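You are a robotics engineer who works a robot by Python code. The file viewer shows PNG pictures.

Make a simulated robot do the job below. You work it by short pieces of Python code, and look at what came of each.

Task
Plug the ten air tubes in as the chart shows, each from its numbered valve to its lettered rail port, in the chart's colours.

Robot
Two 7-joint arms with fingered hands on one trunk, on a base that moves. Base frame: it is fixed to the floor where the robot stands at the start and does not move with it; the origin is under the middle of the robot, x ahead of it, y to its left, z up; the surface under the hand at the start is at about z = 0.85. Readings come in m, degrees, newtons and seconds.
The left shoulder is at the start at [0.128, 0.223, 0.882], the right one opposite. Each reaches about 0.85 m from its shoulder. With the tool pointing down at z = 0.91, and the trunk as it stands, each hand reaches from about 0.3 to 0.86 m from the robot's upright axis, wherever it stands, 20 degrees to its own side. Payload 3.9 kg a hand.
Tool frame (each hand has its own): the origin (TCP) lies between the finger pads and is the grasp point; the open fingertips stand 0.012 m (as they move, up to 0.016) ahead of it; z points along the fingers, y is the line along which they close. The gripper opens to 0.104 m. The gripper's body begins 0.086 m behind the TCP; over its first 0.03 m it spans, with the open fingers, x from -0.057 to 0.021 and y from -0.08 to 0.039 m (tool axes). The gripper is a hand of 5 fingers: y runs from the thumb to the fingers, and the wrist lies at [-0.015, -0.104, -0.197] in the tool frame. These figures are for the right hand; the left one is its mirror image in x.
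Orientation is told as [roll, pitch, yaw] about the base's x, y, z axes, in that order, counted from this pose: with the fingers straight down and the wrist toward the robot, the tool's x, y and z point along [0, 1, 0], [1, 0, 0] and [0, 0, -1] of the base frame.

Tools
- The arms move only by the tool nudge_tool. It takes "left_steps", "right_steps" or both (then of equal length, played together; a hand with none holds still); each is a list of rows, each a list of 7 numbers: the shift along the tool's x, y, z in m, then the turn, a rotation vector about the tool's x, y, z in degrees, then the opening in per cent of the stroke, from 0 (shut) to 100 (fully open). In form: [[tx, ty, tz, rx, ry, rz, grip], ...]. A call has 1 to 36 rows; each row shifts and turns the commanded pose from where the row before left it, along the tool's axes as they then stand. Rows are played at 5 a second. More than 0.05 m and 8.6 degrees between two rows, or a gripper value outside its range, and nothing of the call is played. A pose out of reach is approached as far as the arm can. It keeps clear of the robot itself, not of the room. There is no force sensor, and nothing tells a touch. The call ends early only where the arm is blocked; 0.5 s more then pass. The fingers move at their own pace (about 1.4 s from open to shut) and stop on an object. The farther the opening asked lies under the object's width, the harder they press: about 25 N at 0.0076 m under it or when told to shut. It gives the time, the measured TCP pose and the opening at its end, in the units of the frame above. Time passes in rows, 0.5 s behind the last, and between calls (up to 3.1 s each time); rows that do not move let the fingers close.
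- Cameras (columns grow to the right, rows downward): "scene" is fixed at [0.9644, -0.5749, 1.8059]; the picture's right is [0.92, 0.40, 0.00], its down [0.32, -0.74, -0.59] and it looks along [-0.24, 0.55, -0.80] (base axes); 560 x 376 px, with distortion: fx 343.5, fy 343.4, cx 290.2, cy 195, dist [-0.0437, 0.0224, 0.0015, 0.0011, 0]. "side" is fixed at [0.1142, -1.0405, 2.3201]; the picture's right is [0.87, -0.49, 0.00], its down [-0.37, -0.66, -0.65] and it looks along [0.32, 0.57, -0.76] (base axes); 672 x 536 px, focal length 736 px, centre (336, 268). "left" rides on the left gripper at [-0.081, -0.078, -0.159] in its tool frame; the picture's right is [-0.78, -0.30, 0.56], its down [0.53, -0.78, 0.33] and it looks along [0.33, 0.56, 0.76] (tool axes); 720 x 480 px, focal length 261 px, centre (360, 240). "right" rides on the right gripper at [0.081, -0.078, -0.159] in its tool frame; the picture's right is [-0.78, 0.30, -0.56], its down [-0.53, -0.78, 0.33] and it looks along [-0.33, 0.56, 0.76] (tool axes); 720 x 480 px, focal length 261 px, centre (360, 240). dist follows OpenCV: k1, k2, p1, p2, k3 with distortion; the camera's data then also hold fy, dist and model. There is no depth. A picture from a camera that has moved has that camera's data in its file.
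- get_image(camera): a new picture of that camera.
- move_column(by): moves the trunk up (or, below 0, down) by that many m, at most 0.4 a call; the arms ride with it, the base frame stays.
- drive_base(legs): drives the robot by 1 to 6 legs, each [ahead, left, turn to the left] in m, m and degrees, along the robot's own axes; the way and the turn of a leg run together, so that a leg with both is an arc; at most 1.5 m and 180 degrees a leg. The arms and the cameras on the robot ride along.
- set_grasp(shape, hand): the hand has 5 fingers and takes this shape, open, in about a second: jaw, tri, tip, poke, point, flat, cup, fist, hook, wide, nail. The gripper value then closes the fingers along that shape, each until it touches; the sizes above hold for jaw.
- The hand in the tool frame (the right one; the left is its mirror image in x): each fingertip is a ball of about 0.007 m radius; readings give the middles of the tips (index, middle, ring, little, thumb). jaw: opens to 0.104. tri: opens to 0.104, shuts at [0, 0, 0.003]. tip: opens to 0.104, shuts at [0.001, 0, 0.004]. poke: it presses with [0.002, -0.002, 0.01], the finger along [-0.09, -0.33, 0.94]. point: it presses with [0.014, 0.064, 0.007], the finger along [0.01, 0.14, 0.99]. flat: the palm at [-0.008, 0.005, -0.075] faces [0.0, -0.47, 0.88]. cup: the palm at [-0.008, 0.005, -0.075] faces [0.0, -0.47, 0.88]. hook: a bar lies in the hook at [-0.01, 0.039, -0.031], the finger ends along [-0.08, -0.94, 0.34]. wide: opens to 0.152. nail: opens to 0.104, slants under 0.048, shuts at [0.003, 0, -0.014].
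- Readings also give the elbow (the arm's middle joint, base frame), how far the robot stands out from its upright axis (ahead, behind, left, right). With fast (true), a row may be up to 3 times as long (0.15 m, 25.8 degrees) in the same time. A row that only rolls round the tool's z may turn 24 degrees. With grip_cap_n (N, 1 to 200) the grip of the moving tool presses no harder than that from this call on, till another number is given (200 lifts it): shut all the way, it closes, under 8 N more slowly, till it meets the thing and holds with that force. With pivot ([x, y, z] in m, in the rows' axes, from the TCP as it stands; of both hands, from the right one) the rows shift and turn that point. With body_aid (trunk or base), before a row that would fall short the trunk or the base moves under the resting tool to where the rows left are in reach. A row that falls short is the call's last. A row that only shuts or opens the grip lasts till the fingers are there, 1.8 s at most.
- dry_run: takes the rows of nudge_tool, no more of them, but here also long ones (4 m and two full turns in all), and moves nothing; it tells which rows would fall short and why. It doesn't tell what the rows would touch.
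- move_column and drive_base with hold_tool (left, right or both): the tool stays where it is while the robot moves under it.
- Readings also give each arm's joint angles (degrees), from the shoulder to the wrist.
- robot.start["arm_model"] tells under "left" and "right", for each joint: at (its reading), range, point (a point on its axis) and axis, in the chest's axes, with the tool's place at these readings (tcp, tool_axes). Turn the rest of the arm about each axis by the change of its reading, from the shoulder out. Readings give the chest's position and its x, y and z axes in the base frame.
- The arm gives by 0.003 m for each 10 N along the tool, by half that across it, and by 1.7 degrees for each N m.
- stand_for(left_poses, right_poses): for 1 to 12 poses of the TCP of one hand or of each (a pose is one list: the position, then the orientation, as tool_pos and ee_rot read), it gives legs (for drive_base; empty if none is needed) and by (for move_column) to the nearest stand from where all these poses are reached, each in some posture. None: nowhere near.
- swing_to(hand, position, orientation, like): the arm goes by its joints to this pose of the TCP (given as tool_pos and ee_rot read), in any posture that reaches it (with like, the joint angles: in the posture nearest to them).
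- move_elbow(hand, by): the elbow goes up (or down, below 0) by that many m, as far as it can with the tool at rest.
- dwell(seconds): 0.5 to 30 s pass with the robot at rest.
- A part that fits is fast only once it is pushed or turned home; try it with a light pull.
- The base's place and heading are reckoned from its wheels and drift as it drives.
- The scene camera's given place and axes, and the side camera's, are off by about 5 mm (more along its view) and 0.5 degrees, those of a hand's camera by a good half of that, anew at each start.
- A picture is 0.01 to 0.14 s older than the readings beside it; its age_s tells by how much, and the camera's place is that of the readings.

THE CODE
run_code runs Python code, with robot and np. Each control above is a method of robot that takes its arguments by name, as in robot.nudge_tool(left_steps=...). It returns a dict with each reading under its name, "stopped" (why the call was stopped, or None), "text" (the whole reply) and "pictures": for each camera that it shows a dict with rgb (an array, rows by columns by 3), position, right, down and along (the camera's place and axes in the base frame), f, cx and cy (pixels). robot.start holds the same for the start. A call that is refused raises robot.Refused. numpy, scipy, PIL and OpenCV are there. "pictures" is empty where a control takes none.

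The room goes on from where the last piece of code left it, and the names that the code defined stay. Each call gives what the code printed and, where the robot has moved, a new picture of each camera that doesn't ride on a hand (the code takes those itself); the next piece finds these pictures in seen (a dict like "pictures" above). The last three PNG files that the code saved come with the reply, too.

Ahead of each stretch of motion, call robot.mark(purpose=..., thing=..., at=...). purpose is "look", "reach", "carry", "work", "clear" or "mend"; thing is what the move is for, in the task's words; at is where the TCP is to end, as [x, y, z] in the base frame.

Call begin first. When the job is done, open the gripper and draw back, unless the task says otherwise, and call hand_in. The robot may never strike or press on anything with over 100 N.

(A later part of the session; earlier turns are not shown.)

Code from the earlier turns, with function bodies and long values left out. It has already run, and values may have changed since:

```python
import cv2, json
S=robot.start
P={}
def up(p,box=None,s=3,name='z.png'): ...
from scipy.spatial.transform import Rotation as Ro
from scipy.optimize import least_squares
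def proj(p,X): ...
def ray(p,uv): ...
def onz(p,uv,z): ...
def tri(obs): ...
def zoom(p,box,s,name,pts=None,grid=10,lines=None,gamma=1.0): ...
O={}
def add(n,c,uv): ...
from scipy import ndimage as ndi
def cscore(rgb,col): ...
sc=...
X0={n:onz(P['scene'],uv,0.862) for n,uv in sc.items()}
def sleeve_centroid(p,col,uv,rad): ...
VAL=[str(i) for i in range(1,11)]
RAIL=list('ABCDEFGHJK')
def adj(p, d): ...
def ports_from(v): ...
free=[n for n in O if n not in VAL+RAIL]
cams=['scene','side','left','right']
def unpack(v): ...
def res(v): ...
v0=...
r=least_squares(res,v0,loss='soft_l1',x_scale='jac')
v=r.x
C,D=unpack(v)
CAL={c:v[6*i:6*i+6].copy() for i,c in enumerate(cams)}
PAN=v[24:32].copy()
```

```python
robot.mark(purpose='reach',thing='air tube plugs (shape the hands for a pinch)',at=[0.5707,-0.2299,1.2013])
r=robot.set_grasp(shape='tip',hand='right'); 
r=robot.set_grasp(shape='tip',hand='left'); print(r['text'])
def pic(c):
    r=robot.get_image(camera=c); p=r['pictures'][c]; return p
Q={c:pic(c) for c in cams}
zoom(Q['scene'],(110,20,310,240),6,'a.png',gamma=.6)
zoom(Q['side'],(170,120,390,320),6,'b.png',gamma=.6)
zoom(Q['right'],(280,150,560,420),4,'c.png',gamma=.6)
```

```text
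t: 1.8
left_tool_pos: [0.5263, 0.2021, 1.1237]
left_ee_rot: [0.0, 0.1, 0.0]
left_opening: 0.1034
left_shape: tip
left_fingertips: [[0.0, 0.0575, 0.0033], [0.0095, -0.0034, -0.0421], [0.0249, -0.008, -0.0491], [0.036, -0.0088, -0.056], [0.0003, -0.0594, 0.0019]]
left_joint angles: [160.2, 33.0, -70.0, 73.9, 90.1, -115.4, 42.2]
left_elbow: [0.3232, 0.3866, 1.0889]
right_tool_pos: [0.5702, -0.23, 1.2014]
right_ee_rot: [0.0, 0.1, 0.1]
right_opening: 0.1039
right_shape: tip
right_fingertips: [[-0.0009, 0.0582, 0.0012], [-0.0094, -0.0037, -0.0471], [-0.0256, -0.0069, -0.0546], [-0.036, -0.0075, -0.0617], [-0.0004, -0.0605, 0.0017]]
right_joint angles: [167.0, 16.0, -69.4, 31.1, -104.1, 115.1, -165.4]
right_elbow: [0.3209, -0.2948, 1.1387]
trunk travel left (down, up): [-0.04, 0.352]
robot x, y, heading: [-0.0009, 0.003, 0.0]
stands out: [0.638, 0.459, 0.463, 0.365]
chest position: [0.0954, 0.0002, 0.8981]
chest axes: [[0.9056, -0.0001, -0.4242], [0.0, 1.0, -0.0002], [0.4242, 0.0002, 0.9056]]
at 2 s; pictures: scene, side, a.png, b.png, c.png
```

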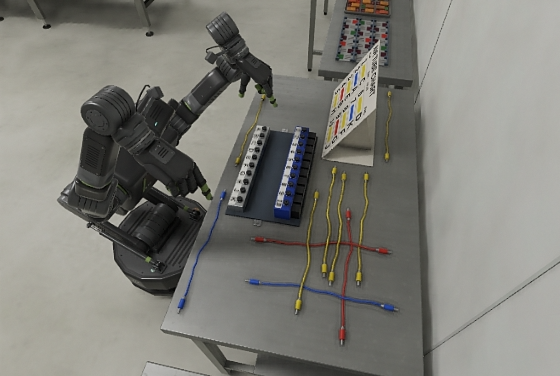

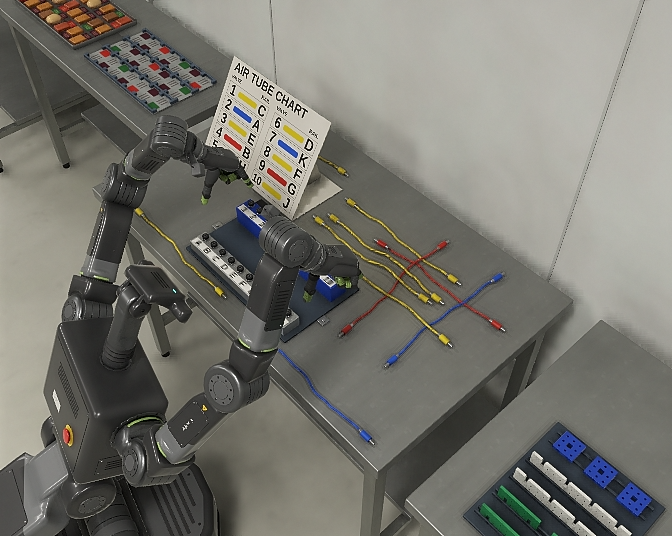

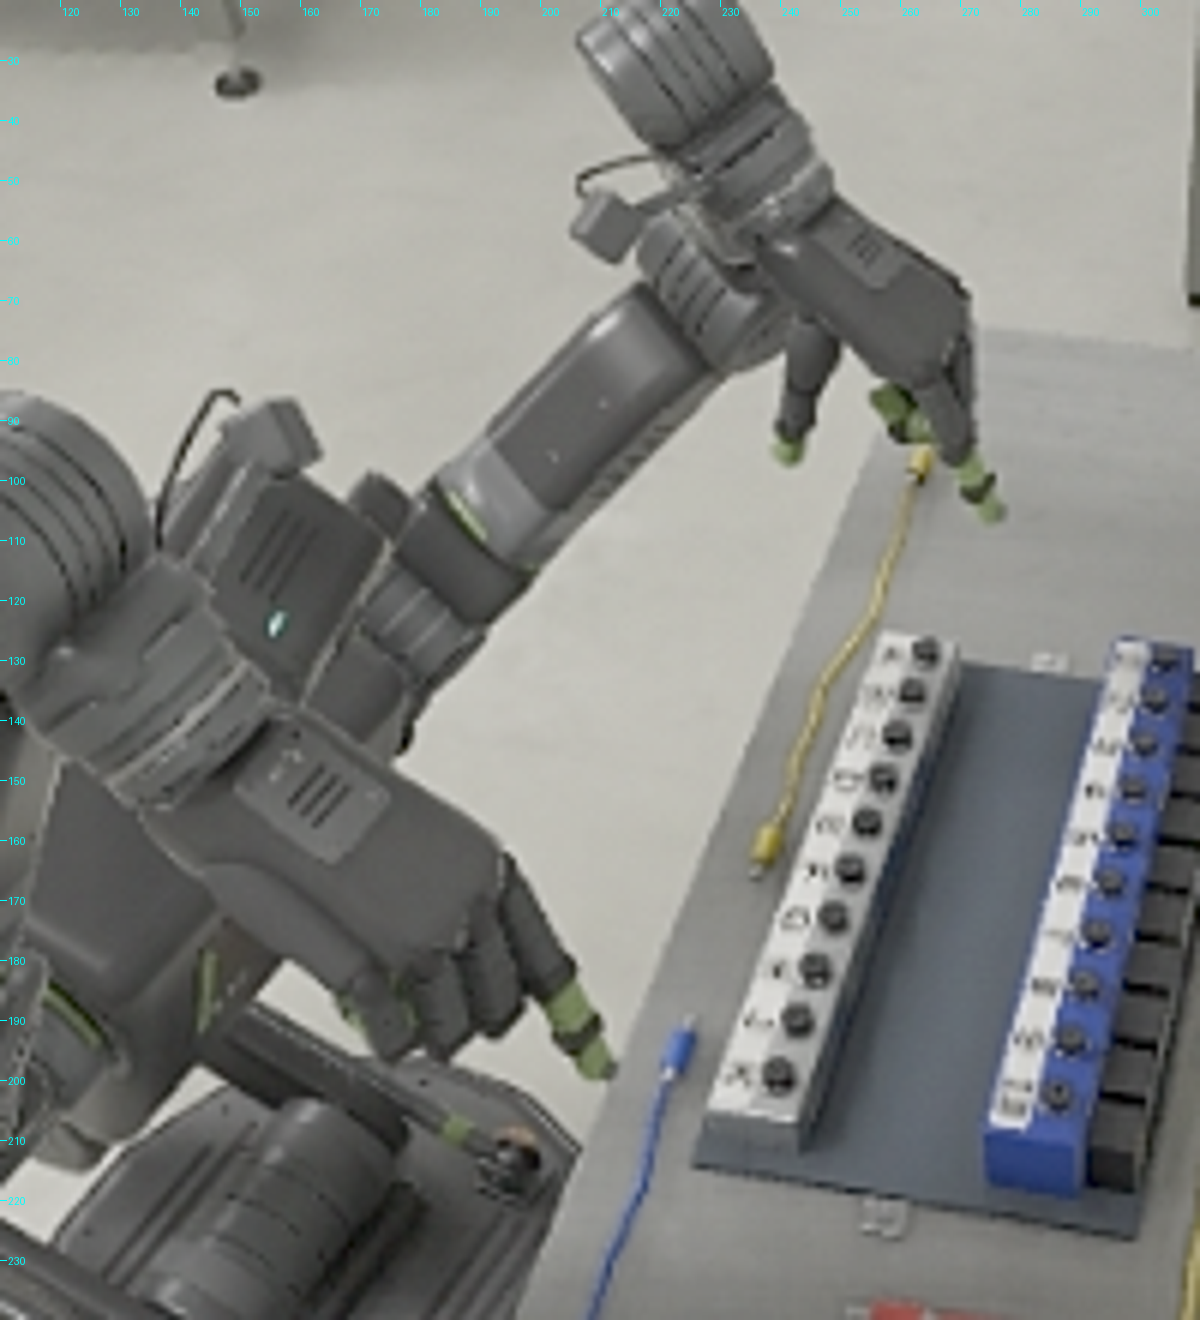

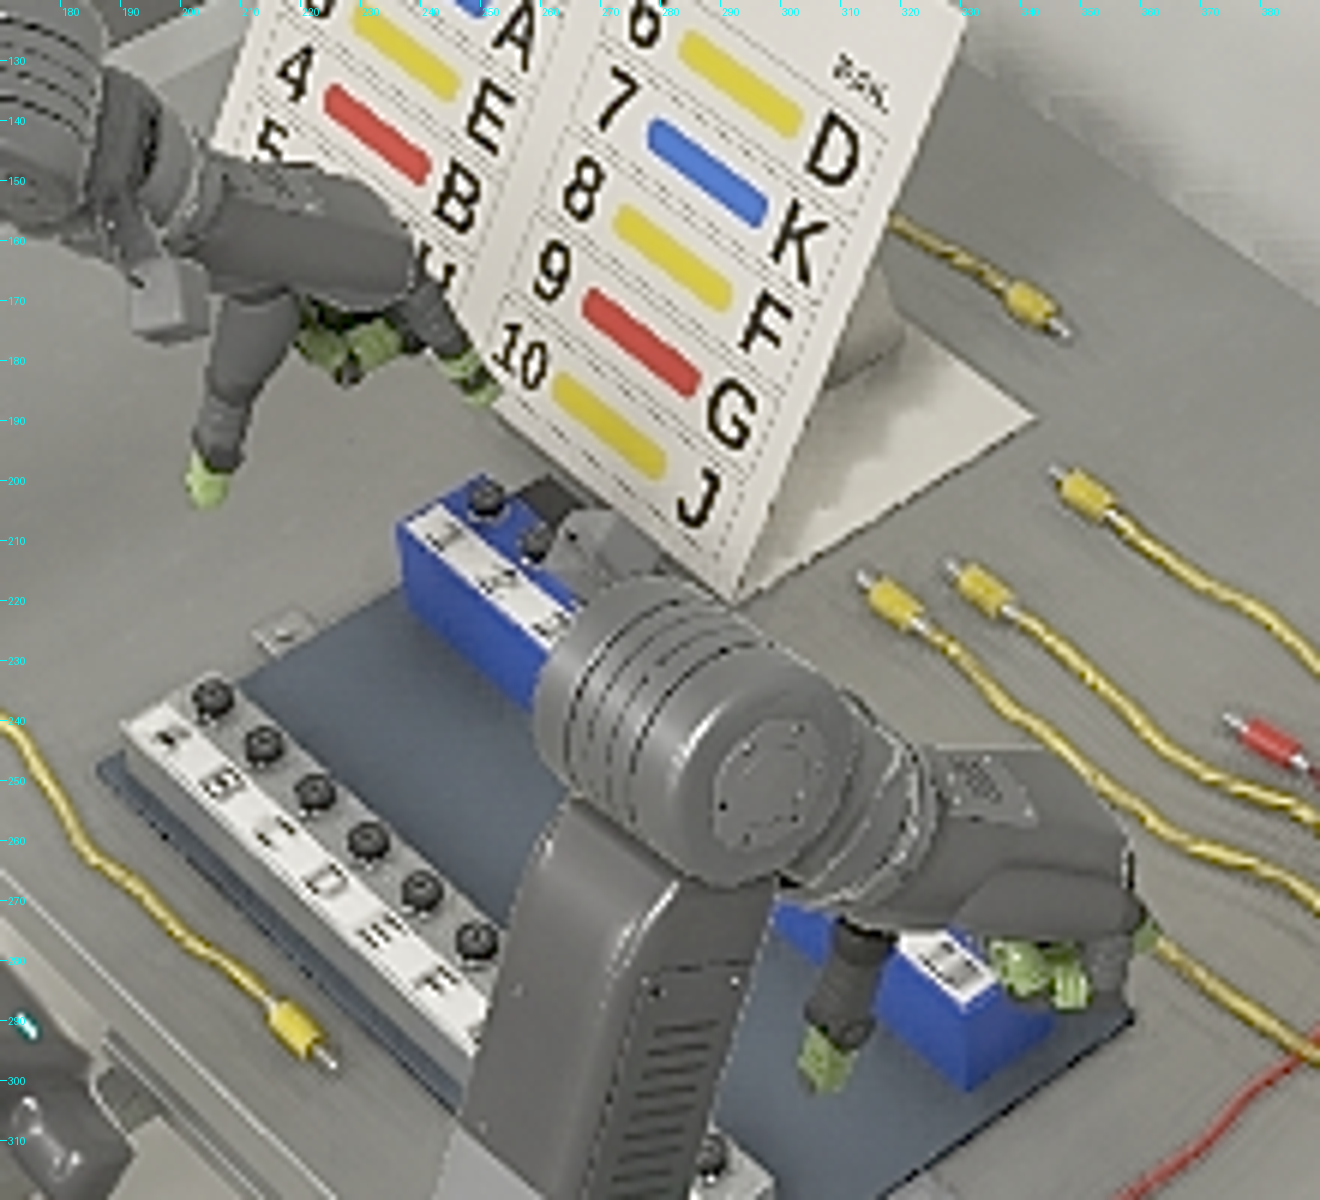

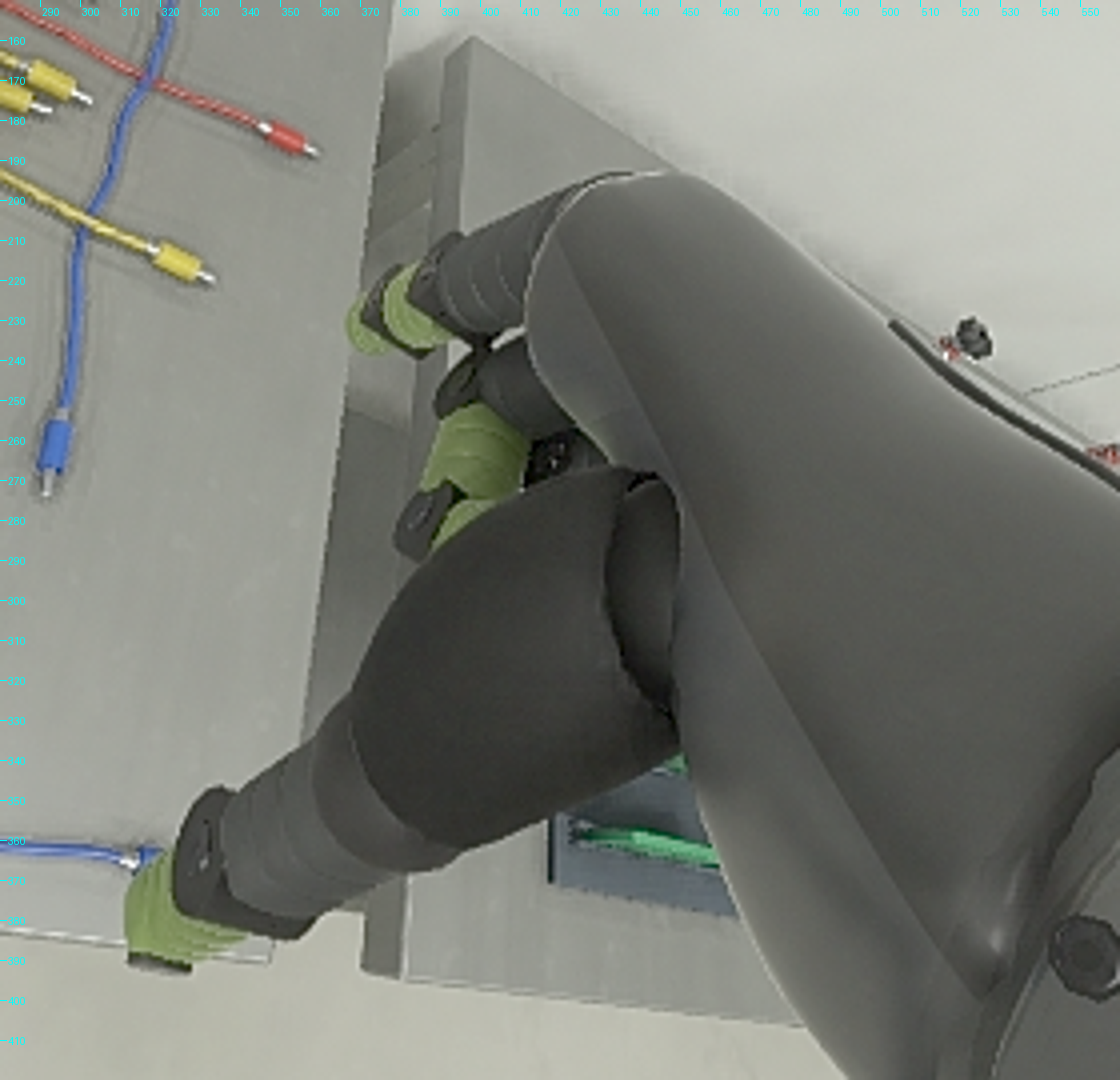

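```python
TH=PAN[2]
RT=Ro.from_euler('z',TH).as_matrix()   # table axes in base frame
def toT(X): return np.array(X)@RT
def frT(X): return np.array(X)@RT.T
for n in D: print(n,toT(D[n]),end=' | ')
print()
cs,cd,cl,cr=[C[c] for c in cams]
def sd(x,y): return np.array([120+x/3,40+y/3])
def s8(x,y): return np.array([300+x/8,30+y/8])
for n,a,b in [('chart top left',sd(343,47),s8(640,76)),('top right',sd(633,247),s8(606,632)),('bottom right',sd(519,538),s8(176,1018)),('foot back right',sd(668,449),s8(585,1086))]:
    X,e=tri([(cd,a),(cs,b)]); print(n,toT(X),e.round(1))
print('chart bottom left',toT(onz(cs,s8(268,492),.852)))
def s45(x,y): return np.array([160+x/4.5,70+y/4.5])
for n,uv in [('front right',s45(3,1165)),('front left',s45(465,20)),('back left',s45(1135,100))]: print('table',n,toT(onz(cs,uv,.85)))
print('table back right',toT(onz(cr,(378.5,146),.85)),toT(onz(cr,(348,391),.85)))
def r5(x,y): return np.array([x/5,10+y/5])
def l5(x,y): return np.array([400+x/5,110+y/5])
def l34(x,y): return np.array([320+x/3.4,y/3.4])
for n,a,b in [('valve top front right',r5(850,950),l5(698,160)),('valve top back right',r5(920,826),l5(552,95)),('valve bottom front right',r5(850,1020),l5(705,262)),('rail top back right',r5(680,1282),l5(1087,394)),('rail top front right',r5(581,1461),l34(1176,726)),('plate front right',r5(645,1522),l34(1215,747)),('sol top back',r5(925,772),l5(466,108))]:
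    X,e=tri([(cr,a),(cl,b)]); print(n,toT(X),e.round(1))
print('plate back right',toT(onz(cr,r5(998,850),.856)))
print('plate front left',toT(onz(cl,(411,419),.856)), 'valve front left',toT(onz(cl,l34(112,1072),.912)))
zoom(P['left'],(500,330,570,390),14,'a.png',gamma=.8)
zoom(P['right'],(5,300,85,345),14,'b.png',gamma=.8)
zoom(P['left'],(580,100,640,140),16,'c.png',gamma=.8)
```

```text
1 [0.6931 0.1968 0.9228] | A [0.5376 0.1965 0.9007] | 2 [0.6931 0.1587 0.9228] | B [0.5376 0.1584 0.9007] | 3 [0.6931 0.1205 0.9228] | C [0.5376 0.1202 0.9007] | 4 [0.6931 0.0824 0.9228] | D [0.5376 0.0821 0.9007] | 5 [0.6931 0.0443 0.9228] | E [0.5376 0.044  0.9007] | 6 [0.6931 0.0061 0.9228] | F [0.5376 0.0058 0.9007] | 7 [ 0.6931 -0.032   0.9228] | G [ 0.5376 -0.0323  0.9007] | 8 [ 0.6931 -0.0701  0.9228] | H [ 0.5376 -0.0704  0.9007] | 9 [ 0.6931 -0.1083  0.9228] | J [ 0.5376 -0.1086  0.9007] | 10 [ 0.6931 -0.1464  0.9228] | K [ 0.5376 -0.1467  0.9007] | scr [ 0.6074 -0.1972  0.8556] | Y1a [ 0.7785 -0.0541  0.8589] | Y1b [ 0.7841 -0.4401  0.8586] | Y2a [0.8264 0.0685 0.8589] | Y2b [ 0.8399 -0.3188  0.8604] | Y3a [0.8633 0.0471 0.8583] | Y3b [ 0.8643 -0.3392  0.8596] | Y4a [0.943  0.0613 0.8579] | Y4b [ 0.9436 -0.3247  0.8589] | R1a [ 0.6294 -0.2585  0.8576] | R1b [ 1.0147 -0.2249  0.8581] | R2a [ 0.8939 -0.1122  0.859 ] | R2b [ 0.9127 -0.497   0.8585] | B1a [ 0.6487 -0.3975  0.8575] | B1b [ 1.0355 -0.3995  0.8579] | B2a [ 0.4641 -0.1146  0.8595] | B2b [ 0.4633 -0.4999  0.8586] | Y5a [0.4738 0.437  0.8583] | Y5b [0.4694 0.0471 0.8594] | Y6a [1.0185 0.5689 0.8586] | Y6b [1.0149 0.1809 0.8586] | 
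chart top left [0.9248 0.5464 1.1152] [-0.  -0.3 -0.1  0.3]
top right [0.9254 0.1266 1.1135] [ 0.1  0.3  0.1 -0.3]
bottom right [0.7741 0.1194 0.8638] [-0.2 -0.6 -0.2  0.8]
foot back right [0.9655 0.123  0.8544] [-0.2 -0.5 -0.2  0.6]
chart bottom left [0.7709 0.5471 0.852 ]
table front right [ 0.4289 -0.5745  0.85  ]
table front left [0.4277 0.6185 0.85  ]
table back left [1.1224 0.6156 0.85  ]
table back right [ 1.1257 -0.5726  0.85  ] [ 0.4294 -0.5731  0.85  ]
valve top front right [ 0.6582 -0.1697  0.9106] [-0.   0.1 -0.1 -0.1]
valve top back right [ 0.7082 -0.1692  0.9104] [-0.1  0.4 -0.3 -0.3]
valve bottom front right [ 0.6579 -0.17    0.8593] [ 0. -0.  0.  0.]
rail top back right [ 0.5531 -0.1702  0.888 ] [-0.   0.2 -0.1 -0.1]
rail top front right [ 0.5024 -0.1703  0.8853] [ 0.1 -0.3  0.1  0.2]
plate front right [ 0.4937 -0.1852  0.8533] [ 0.1 -0.5  0.2  0.3]
sol top back [ 0.7354 -0.1605  0.8986] [-0.1  0.4 -0.3 -0.3]
plate back right [ 0.7437 -0.1838  0.856 ]
plate front left [0.4959 0.2353 0.856 ] valve front left [0.6571 0.2094 0.912 ]
at 2 s; pictures: a.png, b.png, c.png
```

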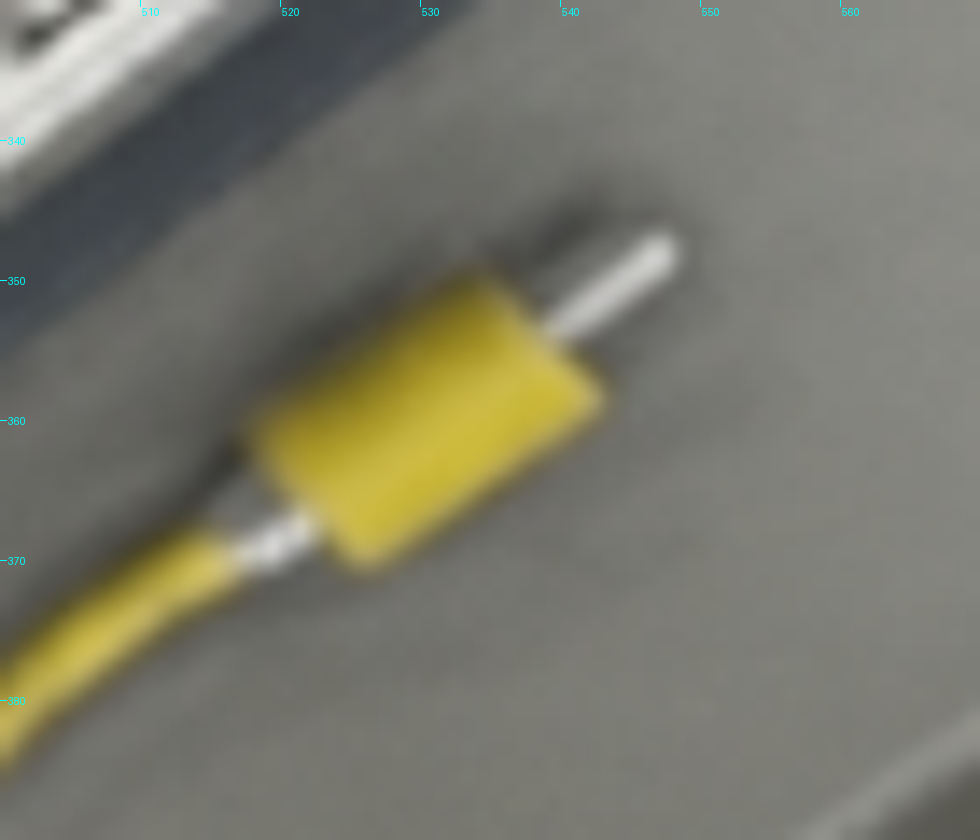

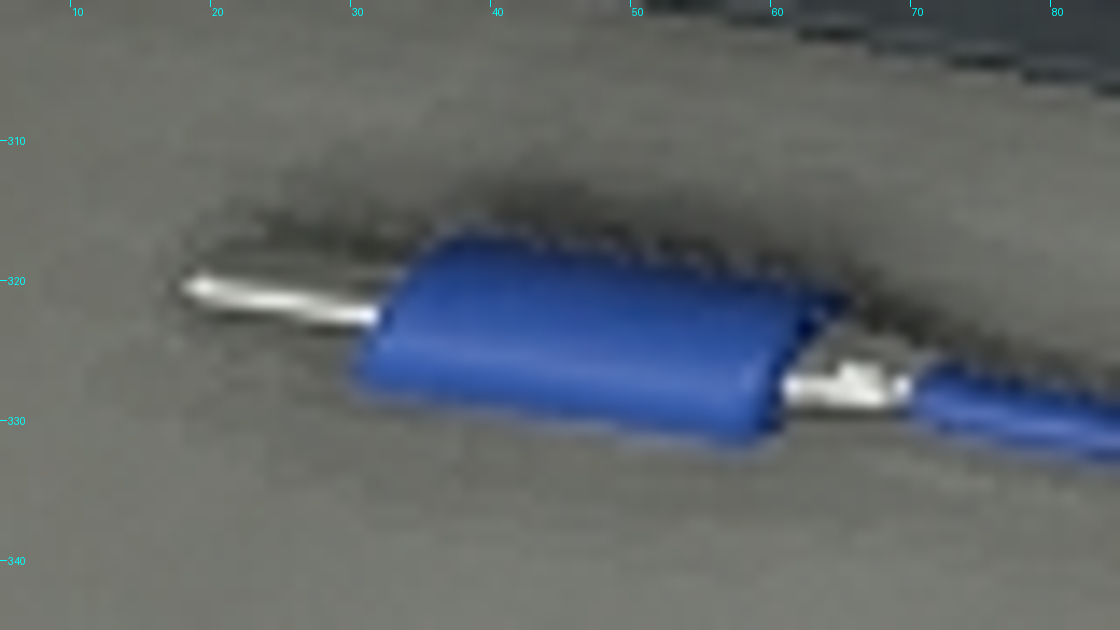

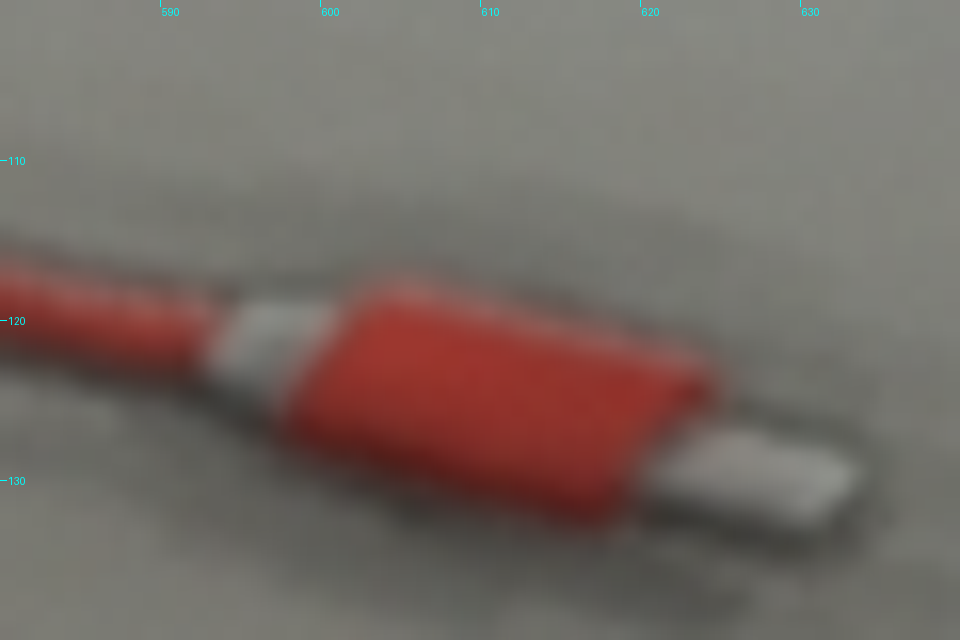

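```python
def sl(cam,pts,z):
    Xs=[toT(onz(cam,uv,z)) for uv in pts]; return np.array(Xs)
a=sl(cl,[(500+x/14,330+y/14) for x,y in [(485,268),(605,400),(368,573),(245,425),(672,240),(225,555)]],.8586);print(a*1000)
a=sl(cr,[(5+x/14,300+y/14) for x,y in [(450,232),(352,385),(760,452),(850,298),(180,280),(915,395)]],.8586);print(a*1000)
a=sl(cl,[(580+x/16,100+y/16) for x,y in [(385,272),(720,365),(610,533),(272,430),(860,485),(215,340)]],.8586);print(a*1000)
# port size
a=sl(cl,[l5(x,y) for x,y in [(625,812),(713,812),(669,774),(651,807),(688,807)]],.9007);print(a*1000)
zoom(P['right'],(10,230,130,290),10,'a.png',gamma=.6)
zoom(P['right'],(0,95,120,165),10,'b.png',gamma=.6)
```

```text
[[475.4599  34.3206 858.6   ]
 [462.7298  34.8479 858.6   ]
 [462.6029  60.6648 858.6   ]
 [476.6354  59.9711 858.6   ]
 [469.1086  20.8498 858.6   ]
 [469.7312  69.2946 858.6   ]]
[[ 470.7548 -101.8864  858.6   ]
 [ 457.6806 -102.3898  858.6   ]
 [ 457.1848 -129.2811  858.6   ]
 [ 470.7154 -128.7362  858.6   ]
 [ 463.6967  -88.5501  858.6   ]
 [ 463.6569 -136.7494  858.6   ]]
[[ 644.7363 -264.9712  858.6   ]
 [ 618.3174 -266.5814  858.6   ]
 [ 613.6193 -250.3641  858.6   ]
 [ 640.7431 -248.7285  858.6   ]
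 [ 602.8267 -260.9462  858.6   ]
 [ 650.7595 -254.4428  858.6   ]]
[[543.1289 -24.7016 900.7   ]
 [530.6557 -38.0679 900.7   ]
 [543.5048 -38.5621 900.7   ]
 [540.2455 -29.6672 900.7   ]
 [534.9866 -35.2775 900.7   ]]
at 2 s; pictures: a.png, b.png
```

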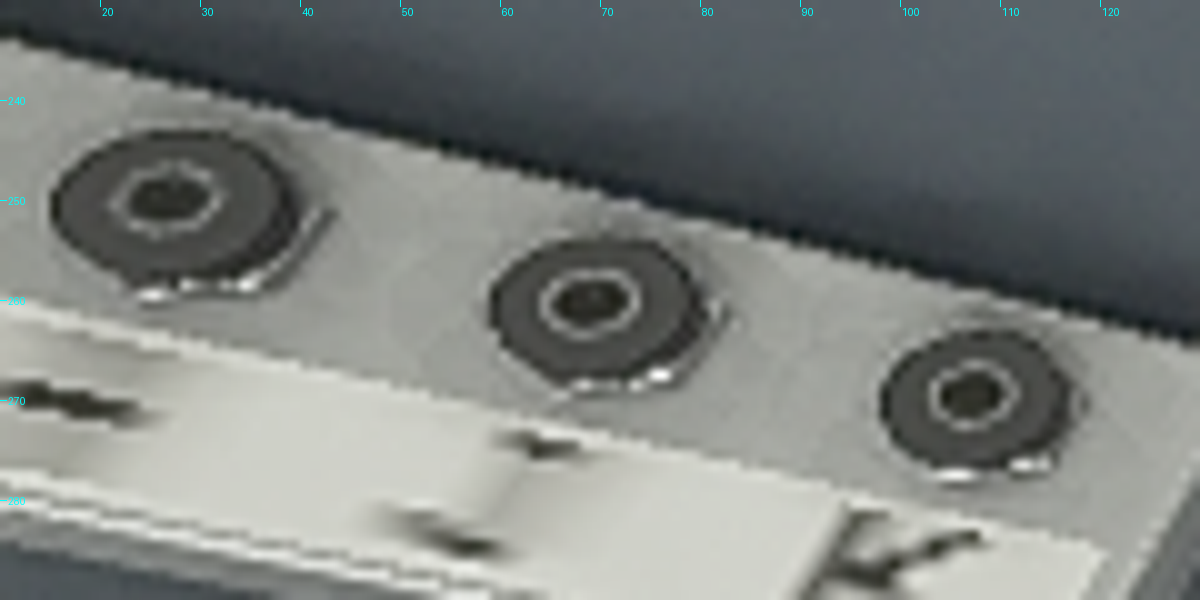

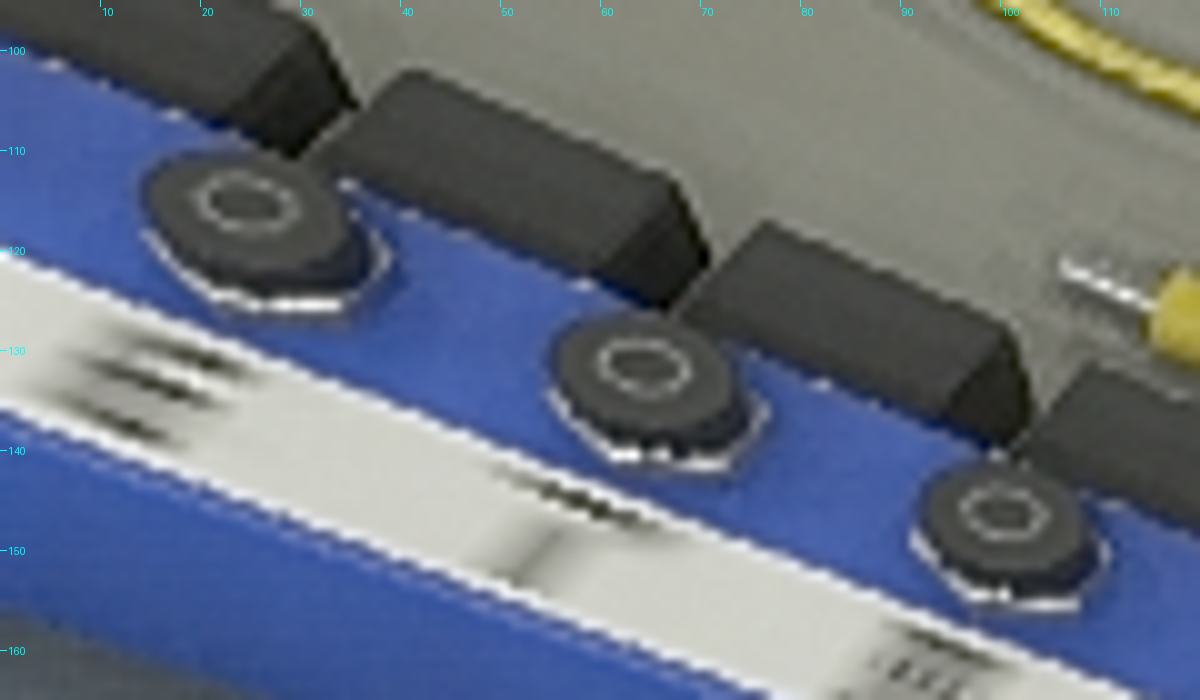

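```python
R0=np.array([[0,1,0],[1,0,0],[0,0,-1.]]).T
def rpy2R(e): return Ro.from_euler('xyz',e,degrees=True).as_matrix()@R0
def R2rpy(R): return Ro.from_matrix(R@R0.T).as_euler('xyz',degrees=True)
AM=S['arm_model']
def rodr(a,t):
    K=np.array([[0,-a[2],a[1]],[a[2],0,-a[0]],[-a[1],a[0],0]]); return np.eye(3)+np.sin(t)*K+(1-np.cos(t))*K@K
MA={}
for h in AM:
    m=AM[h]; ax=np.array(m['axis']); ax/=np.linalg.norm(ax,axis=1)[:,None]
    T=np.array(m['tool_axes']).T; u,_,vt=np.linalg.svd(T)
    MA[h]=dict(at=np.radians(m['at']),lo=np.radians(m['range'])[:,0],hi=np.radians(m['range'])[:,1],pt=np.array(m['point']),ax=ax,tcp=np.array(m['tcp']),T=u@vt)
def fk(h,q):
    m=MA[h]; R=np.eye(3); t=np.zeros(3); pts=[];axs=[]
    for i in range(7):
        pts.append(R@m['pt'][i]+t); axs.append(R@m['ax'][i])
        Ri=rodr(m['ax'][i],q[i]-m['at'][i]); t=R@(m['pt'][i]-Ri@m['pt'][i])+t; R=R@Ri
    return R@m['tcp']+t,R@m['T'],np.array(pts),np.array(axs)
def ik(h,p,R,q0,it=60,marg=np.radians(3),qref=None):
    m=MA[h]; q=np.array(q0,float)
    for k in range(it):
        pp,RR,pts,axs=fk(h,q); e=np.r_[p-pp,0.25*Ro.from_matrix(R@RR.T).as_rotvec()]
        if np.linalg.norm(e)<2e-4: break
        J=np.r_[np.cross(axs,pp-pts).T,0.25*axs.T]
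        fr=np.ones(7)
        for _ in range(2):
            Jf=J*fr; dq=Jf.T@np.linalg.solve(Jf@Jf.T+1e-4*np.eye(6),e)
            hit=((q<=m['lo']+marg+1e-6)&(dq<0))|((q>=m['hi']-marg-1e-6)&(dq>0))
            if not hit.any(): break
            fr[hit]=0
        dq*=min(1,0.4/max(np.abs(dq).max(),1e-9)); q=np.clip(q+dq,m['lo']+marg,m['hi']-marg)
    return q,np.linalg.norm(e)
print(np.degrees(MA['left']['at']))
# mirror of the left posture on the right arm
pl,Rl,ptsl,_=fk('left',MA['left']['at']); Mi=np.diag([1,-1,1.])
for q0 in ([160,33,-70,74,90,-112,42],[160,33,70,74,-90,112,-42],[160,33,-70,74,-90,112,-140]):
    q,e=ik('right',Mi@pl,Mi@Rl@np.diag([-1,1,1.]),np.radians(q0),marg=0); print(np.degrees(q),e,fk('right',q)[2][3],ptsl[3])
def gripR(h,kind,a,u,phi):
    a=np.array(a,float);a/=np.linalg.norm(a);u=np.array(u,float);u-=a*(a@u);u/=np.linalg.norm(u);f=np.radians(phi)
    s=(-1 if kind=='pen' else 1)*(1 if h=='right' else -1)
    z=np.cos(f)*a-np.sin(f)*u; x=s*(np.sin(f)*a+np.cos(f)*u); return np.stack([x,np.cross(z,x),z],1)
def hd(deg): return np.array([np.cos(np.radians(deg)),np.sin(np.radians(deg)),0])
UP=np.array([0,0,1.])
def pose(pT,R_T): return list(frT(pT))+list(R2rpy(RT@R_T))
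DT={n:toT(D[n]) for n in D}
for nm,ps in {'Y4a rev':[pose(DT['Y4a'],gripR('right','rev',hd(90),UP,55))],'Y4b pen':[pose(DT['Y4b'],gripR('right','pen',hd(-90),UP,55))],
  'Y6b':[pose(DT['Y6b'],gripR('right','rev',hd(90),UP,70))],'v1 rev':[pose(DT['1'],gripR('right','rev',-UP,hd(-135),55))],'v1 pen':[pose(DT['1'],gripR('right','pen',-UP,hd(-90),55))],
  'far':[pose([1.15,-.2,.9],gripR('right','rev',hd(90),UP,70))],'farther':[pose([1.25,-.2,.9],gripR('right','rev',hd(90),UP,70))]}.items():
    r=robot.stand_for(right_poses=ps); print(nm,r['text'])
```

```text
[ 160.24   33.03  -69.99   73.98   90.07 -115.39   42.19]
[ 160.6992   33.0743  -70.7996   73.9371   90.599  -114.9832   42.2306] 5.483563003330381e-07 [ 0.1237 -0.3862  0.2709] [0.1256 0.3856 0.2705]
[ 164.4642   33.9784  -77.4981   73.9528  -85.0572  111.4473 -137.9522] 7.735141609557139e-06 [ 0.1072 -0.3902  0.2733] [0.1256 0.3856 0.2705]
[ 160.691    33.0818  -70.796    73.9485  -89.4062  114.9746 -137.7689] 3.4813889379749237e-07 [ 0.1237 -0.3863  0.2709] [0.1256 0.3856 0.2705]
Y4a rev legs: [[0.15, 0.075, 0.0], [0.0, 0.0, 30.0]]
by: 0.0
Y4b pen legs: [[0.225, 0.0, 0.0], [0.0, 0.0, 15.0]]
by: 0.0
Y6b legs: [[0.15, 0.15, 0.0], [0.0, 0.0, 60.0]]
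by: 0.0
v1 rev legs: [[0.15, 0.075, 0.0]]
by: 0.0
v1 pen legs: [[0.075, 0.075, 0.0]]
by: 0.0
far legs: [[0.3, 0.0, 0.0], [0.0, 0.0, 60.0]]
by: 0.2
farther legs: None
by: None
at 2 s; pictures: scene, side
```

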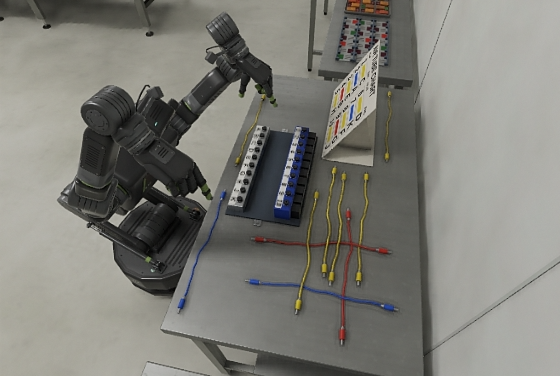

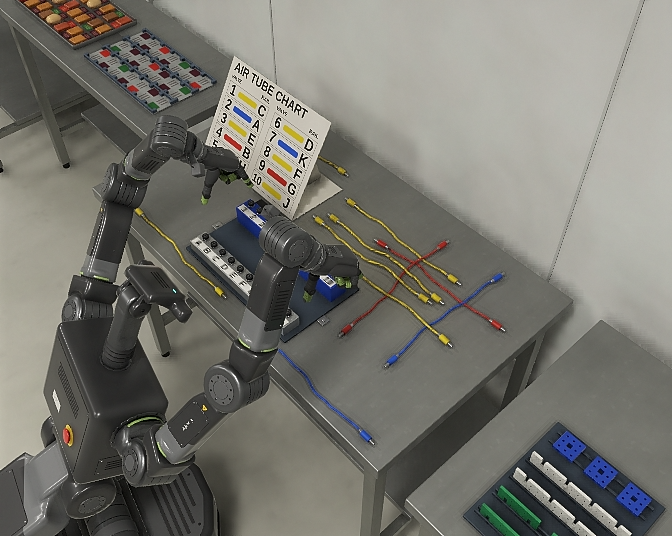

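```python
Q={c:adj(pic(c),CAL[c]) for c in cams}
def circ(c,r,z,n=40): return np.array([[c[0]+r*np.cos(t),c[1]+r*np.sin(t),z] for t in np.linspace(0,2*np.pi,n)])
zoom(Q['side'],(0,180,340,536),3.6,'a.png',gamma=.55,lines=[proj(Q['side'],circ((0,0),.3,.2))],grid=20)
zoom(Q['scene'],(40,60,300,376),4,'b.png',gamma=.55,lines=[proj(Q['scene'],circ((0,0),.3,.2))],grid=20)
for uv in [(590,440),(610,410),(650,398),(700,400)]: print(toT(onz(Q['left'],uv,.2)))
for uv in [(30,408),(80,425),(105,445)]: print(toT(onz(Q['right'],uv,.2)))
```

```text
[0.2587 0.1152 0.2   ]
[0.2868 0.0199 0.2   ]
[ 0.2663 -0.0743  0.2   ]
[ 0.2192 -0.1493  0.2   ]
[ 0.2796 -0.001   0.2   ]
[ 0.2462 -0.1191  0.2   ]
[ 0.2017 -0.1952  0.2   ]
at 2 s; pictures: a.png, b.png
```

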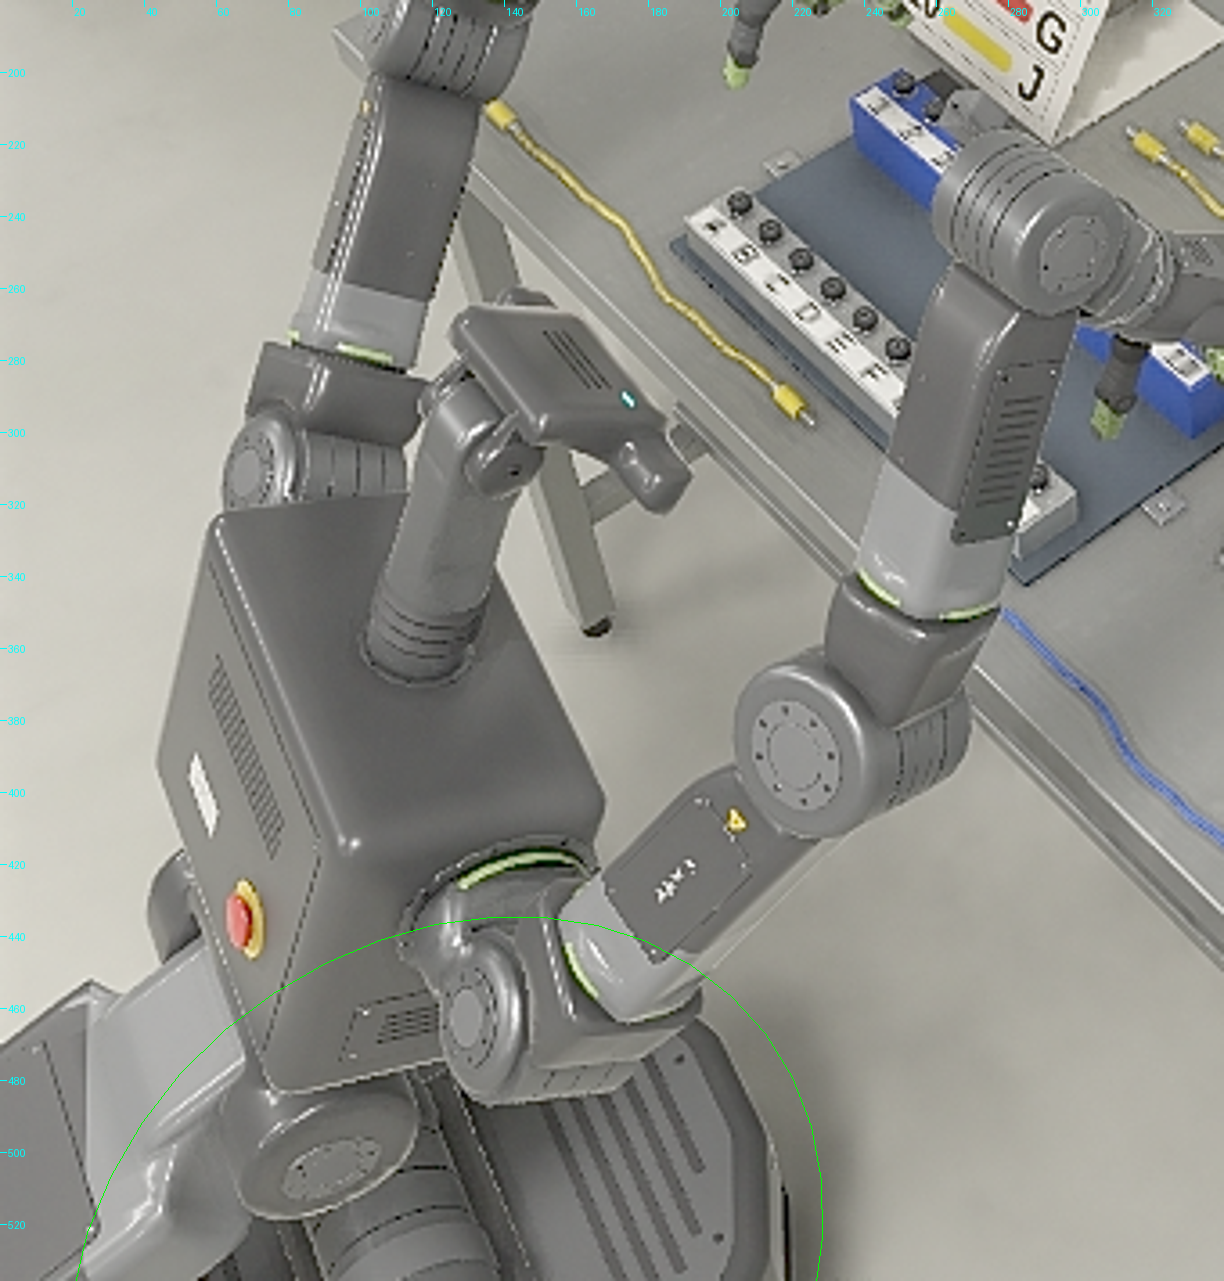

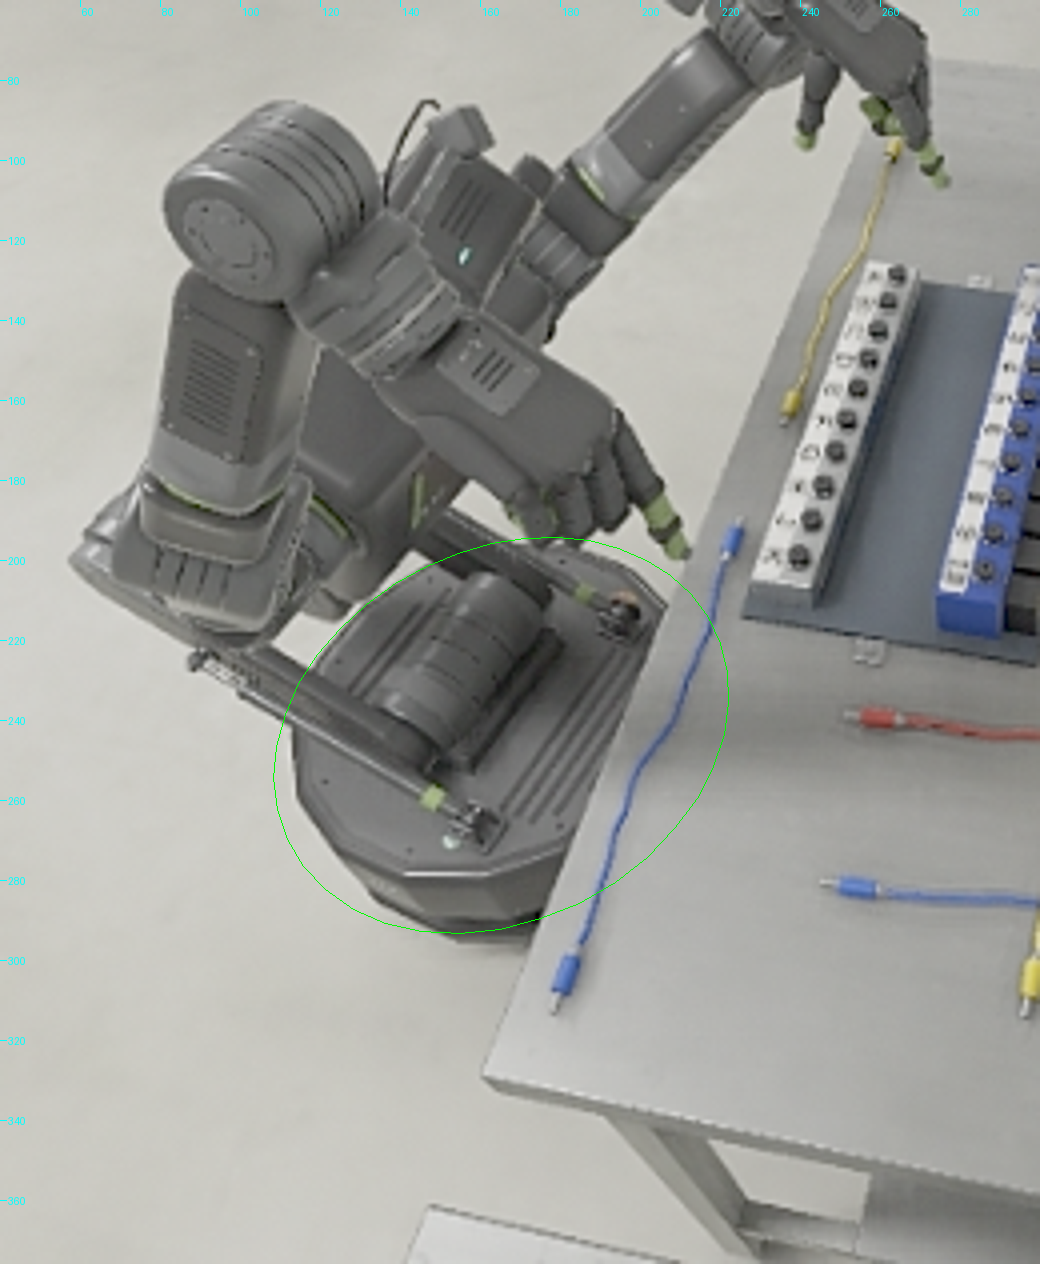

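```python
print(toT(onz(Q['scene'],(40+865/4,60+1175/4),.2)),toT(onz(Q['scene'],(40+865/4,60+1235/4),.2)))
robot.mark(purpose='reach',thing='air tubes (working height)',at=[0.57,-0.23,1.20])
r=robot.move_column(by=0.27,hold_tool='both'); print(r['text'])
```

```text
[ 0.6152 -0.4623  0.2   ] [ 0.6298 -0.5207  0.2   ]
t: 6.3
left_tool_pos: [0.527, 0.2028, 1.1223]
left_ee_rot: [0.0, 0.1, 0.0]
left_opening: 0.104
left_shape: tip
left_fingertips: [[-0.0003, 0.0579, 0.0016], [0.0083, -0.0039, -0.0469], [0.0252, -0.0073, -0.0552], [0.036, -0.0074, -0.062], [0.0005, -0.0602, 0.0018]]
left_joint angles: [108.6, 48.2, -88.9, 103.3, 73.7, -79.8, 56.4]
left_elbow: [0.2386, 0.457, 1.2616]
right_tool_pos: [0.5712, -0.2303, 1.2005]
right_ee_rot: [0.0, 0.2, 0.1]
right_opening: 0.1039
right_shape: tip
right_fingertips: [[-0.0009, 0.0582, 0.0012], [-0.0094, -0.0037, -0.0471], [-0.0256, -0.0069, -0.0546], [-0.036, -0.0075, -0.0617], [-0.0004, -0.0605, 0.0017]]
right_joint angles: [108.0, 42.1, -76.8, 84.6, -104.9, 87.8, -138.9]
right_elbow: [0.2647, -0.4294, 1.2649]
trunk travel left (down, up): [-0.31, 0.082]
robot x, y, heading: [-0.0009, 0.003, 0.0]
stands out: [0.639, 0.363, 0.521, 0.502]
chest position: [-0.0194, 0.0005, 1.1914]
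chest axes: [[0.9996, 0.0, -0.0292], [0.0, 1.0, 0.0], [0.0292, 0.0, 0.9996]]
at 6 s; pictures: scene, side
```

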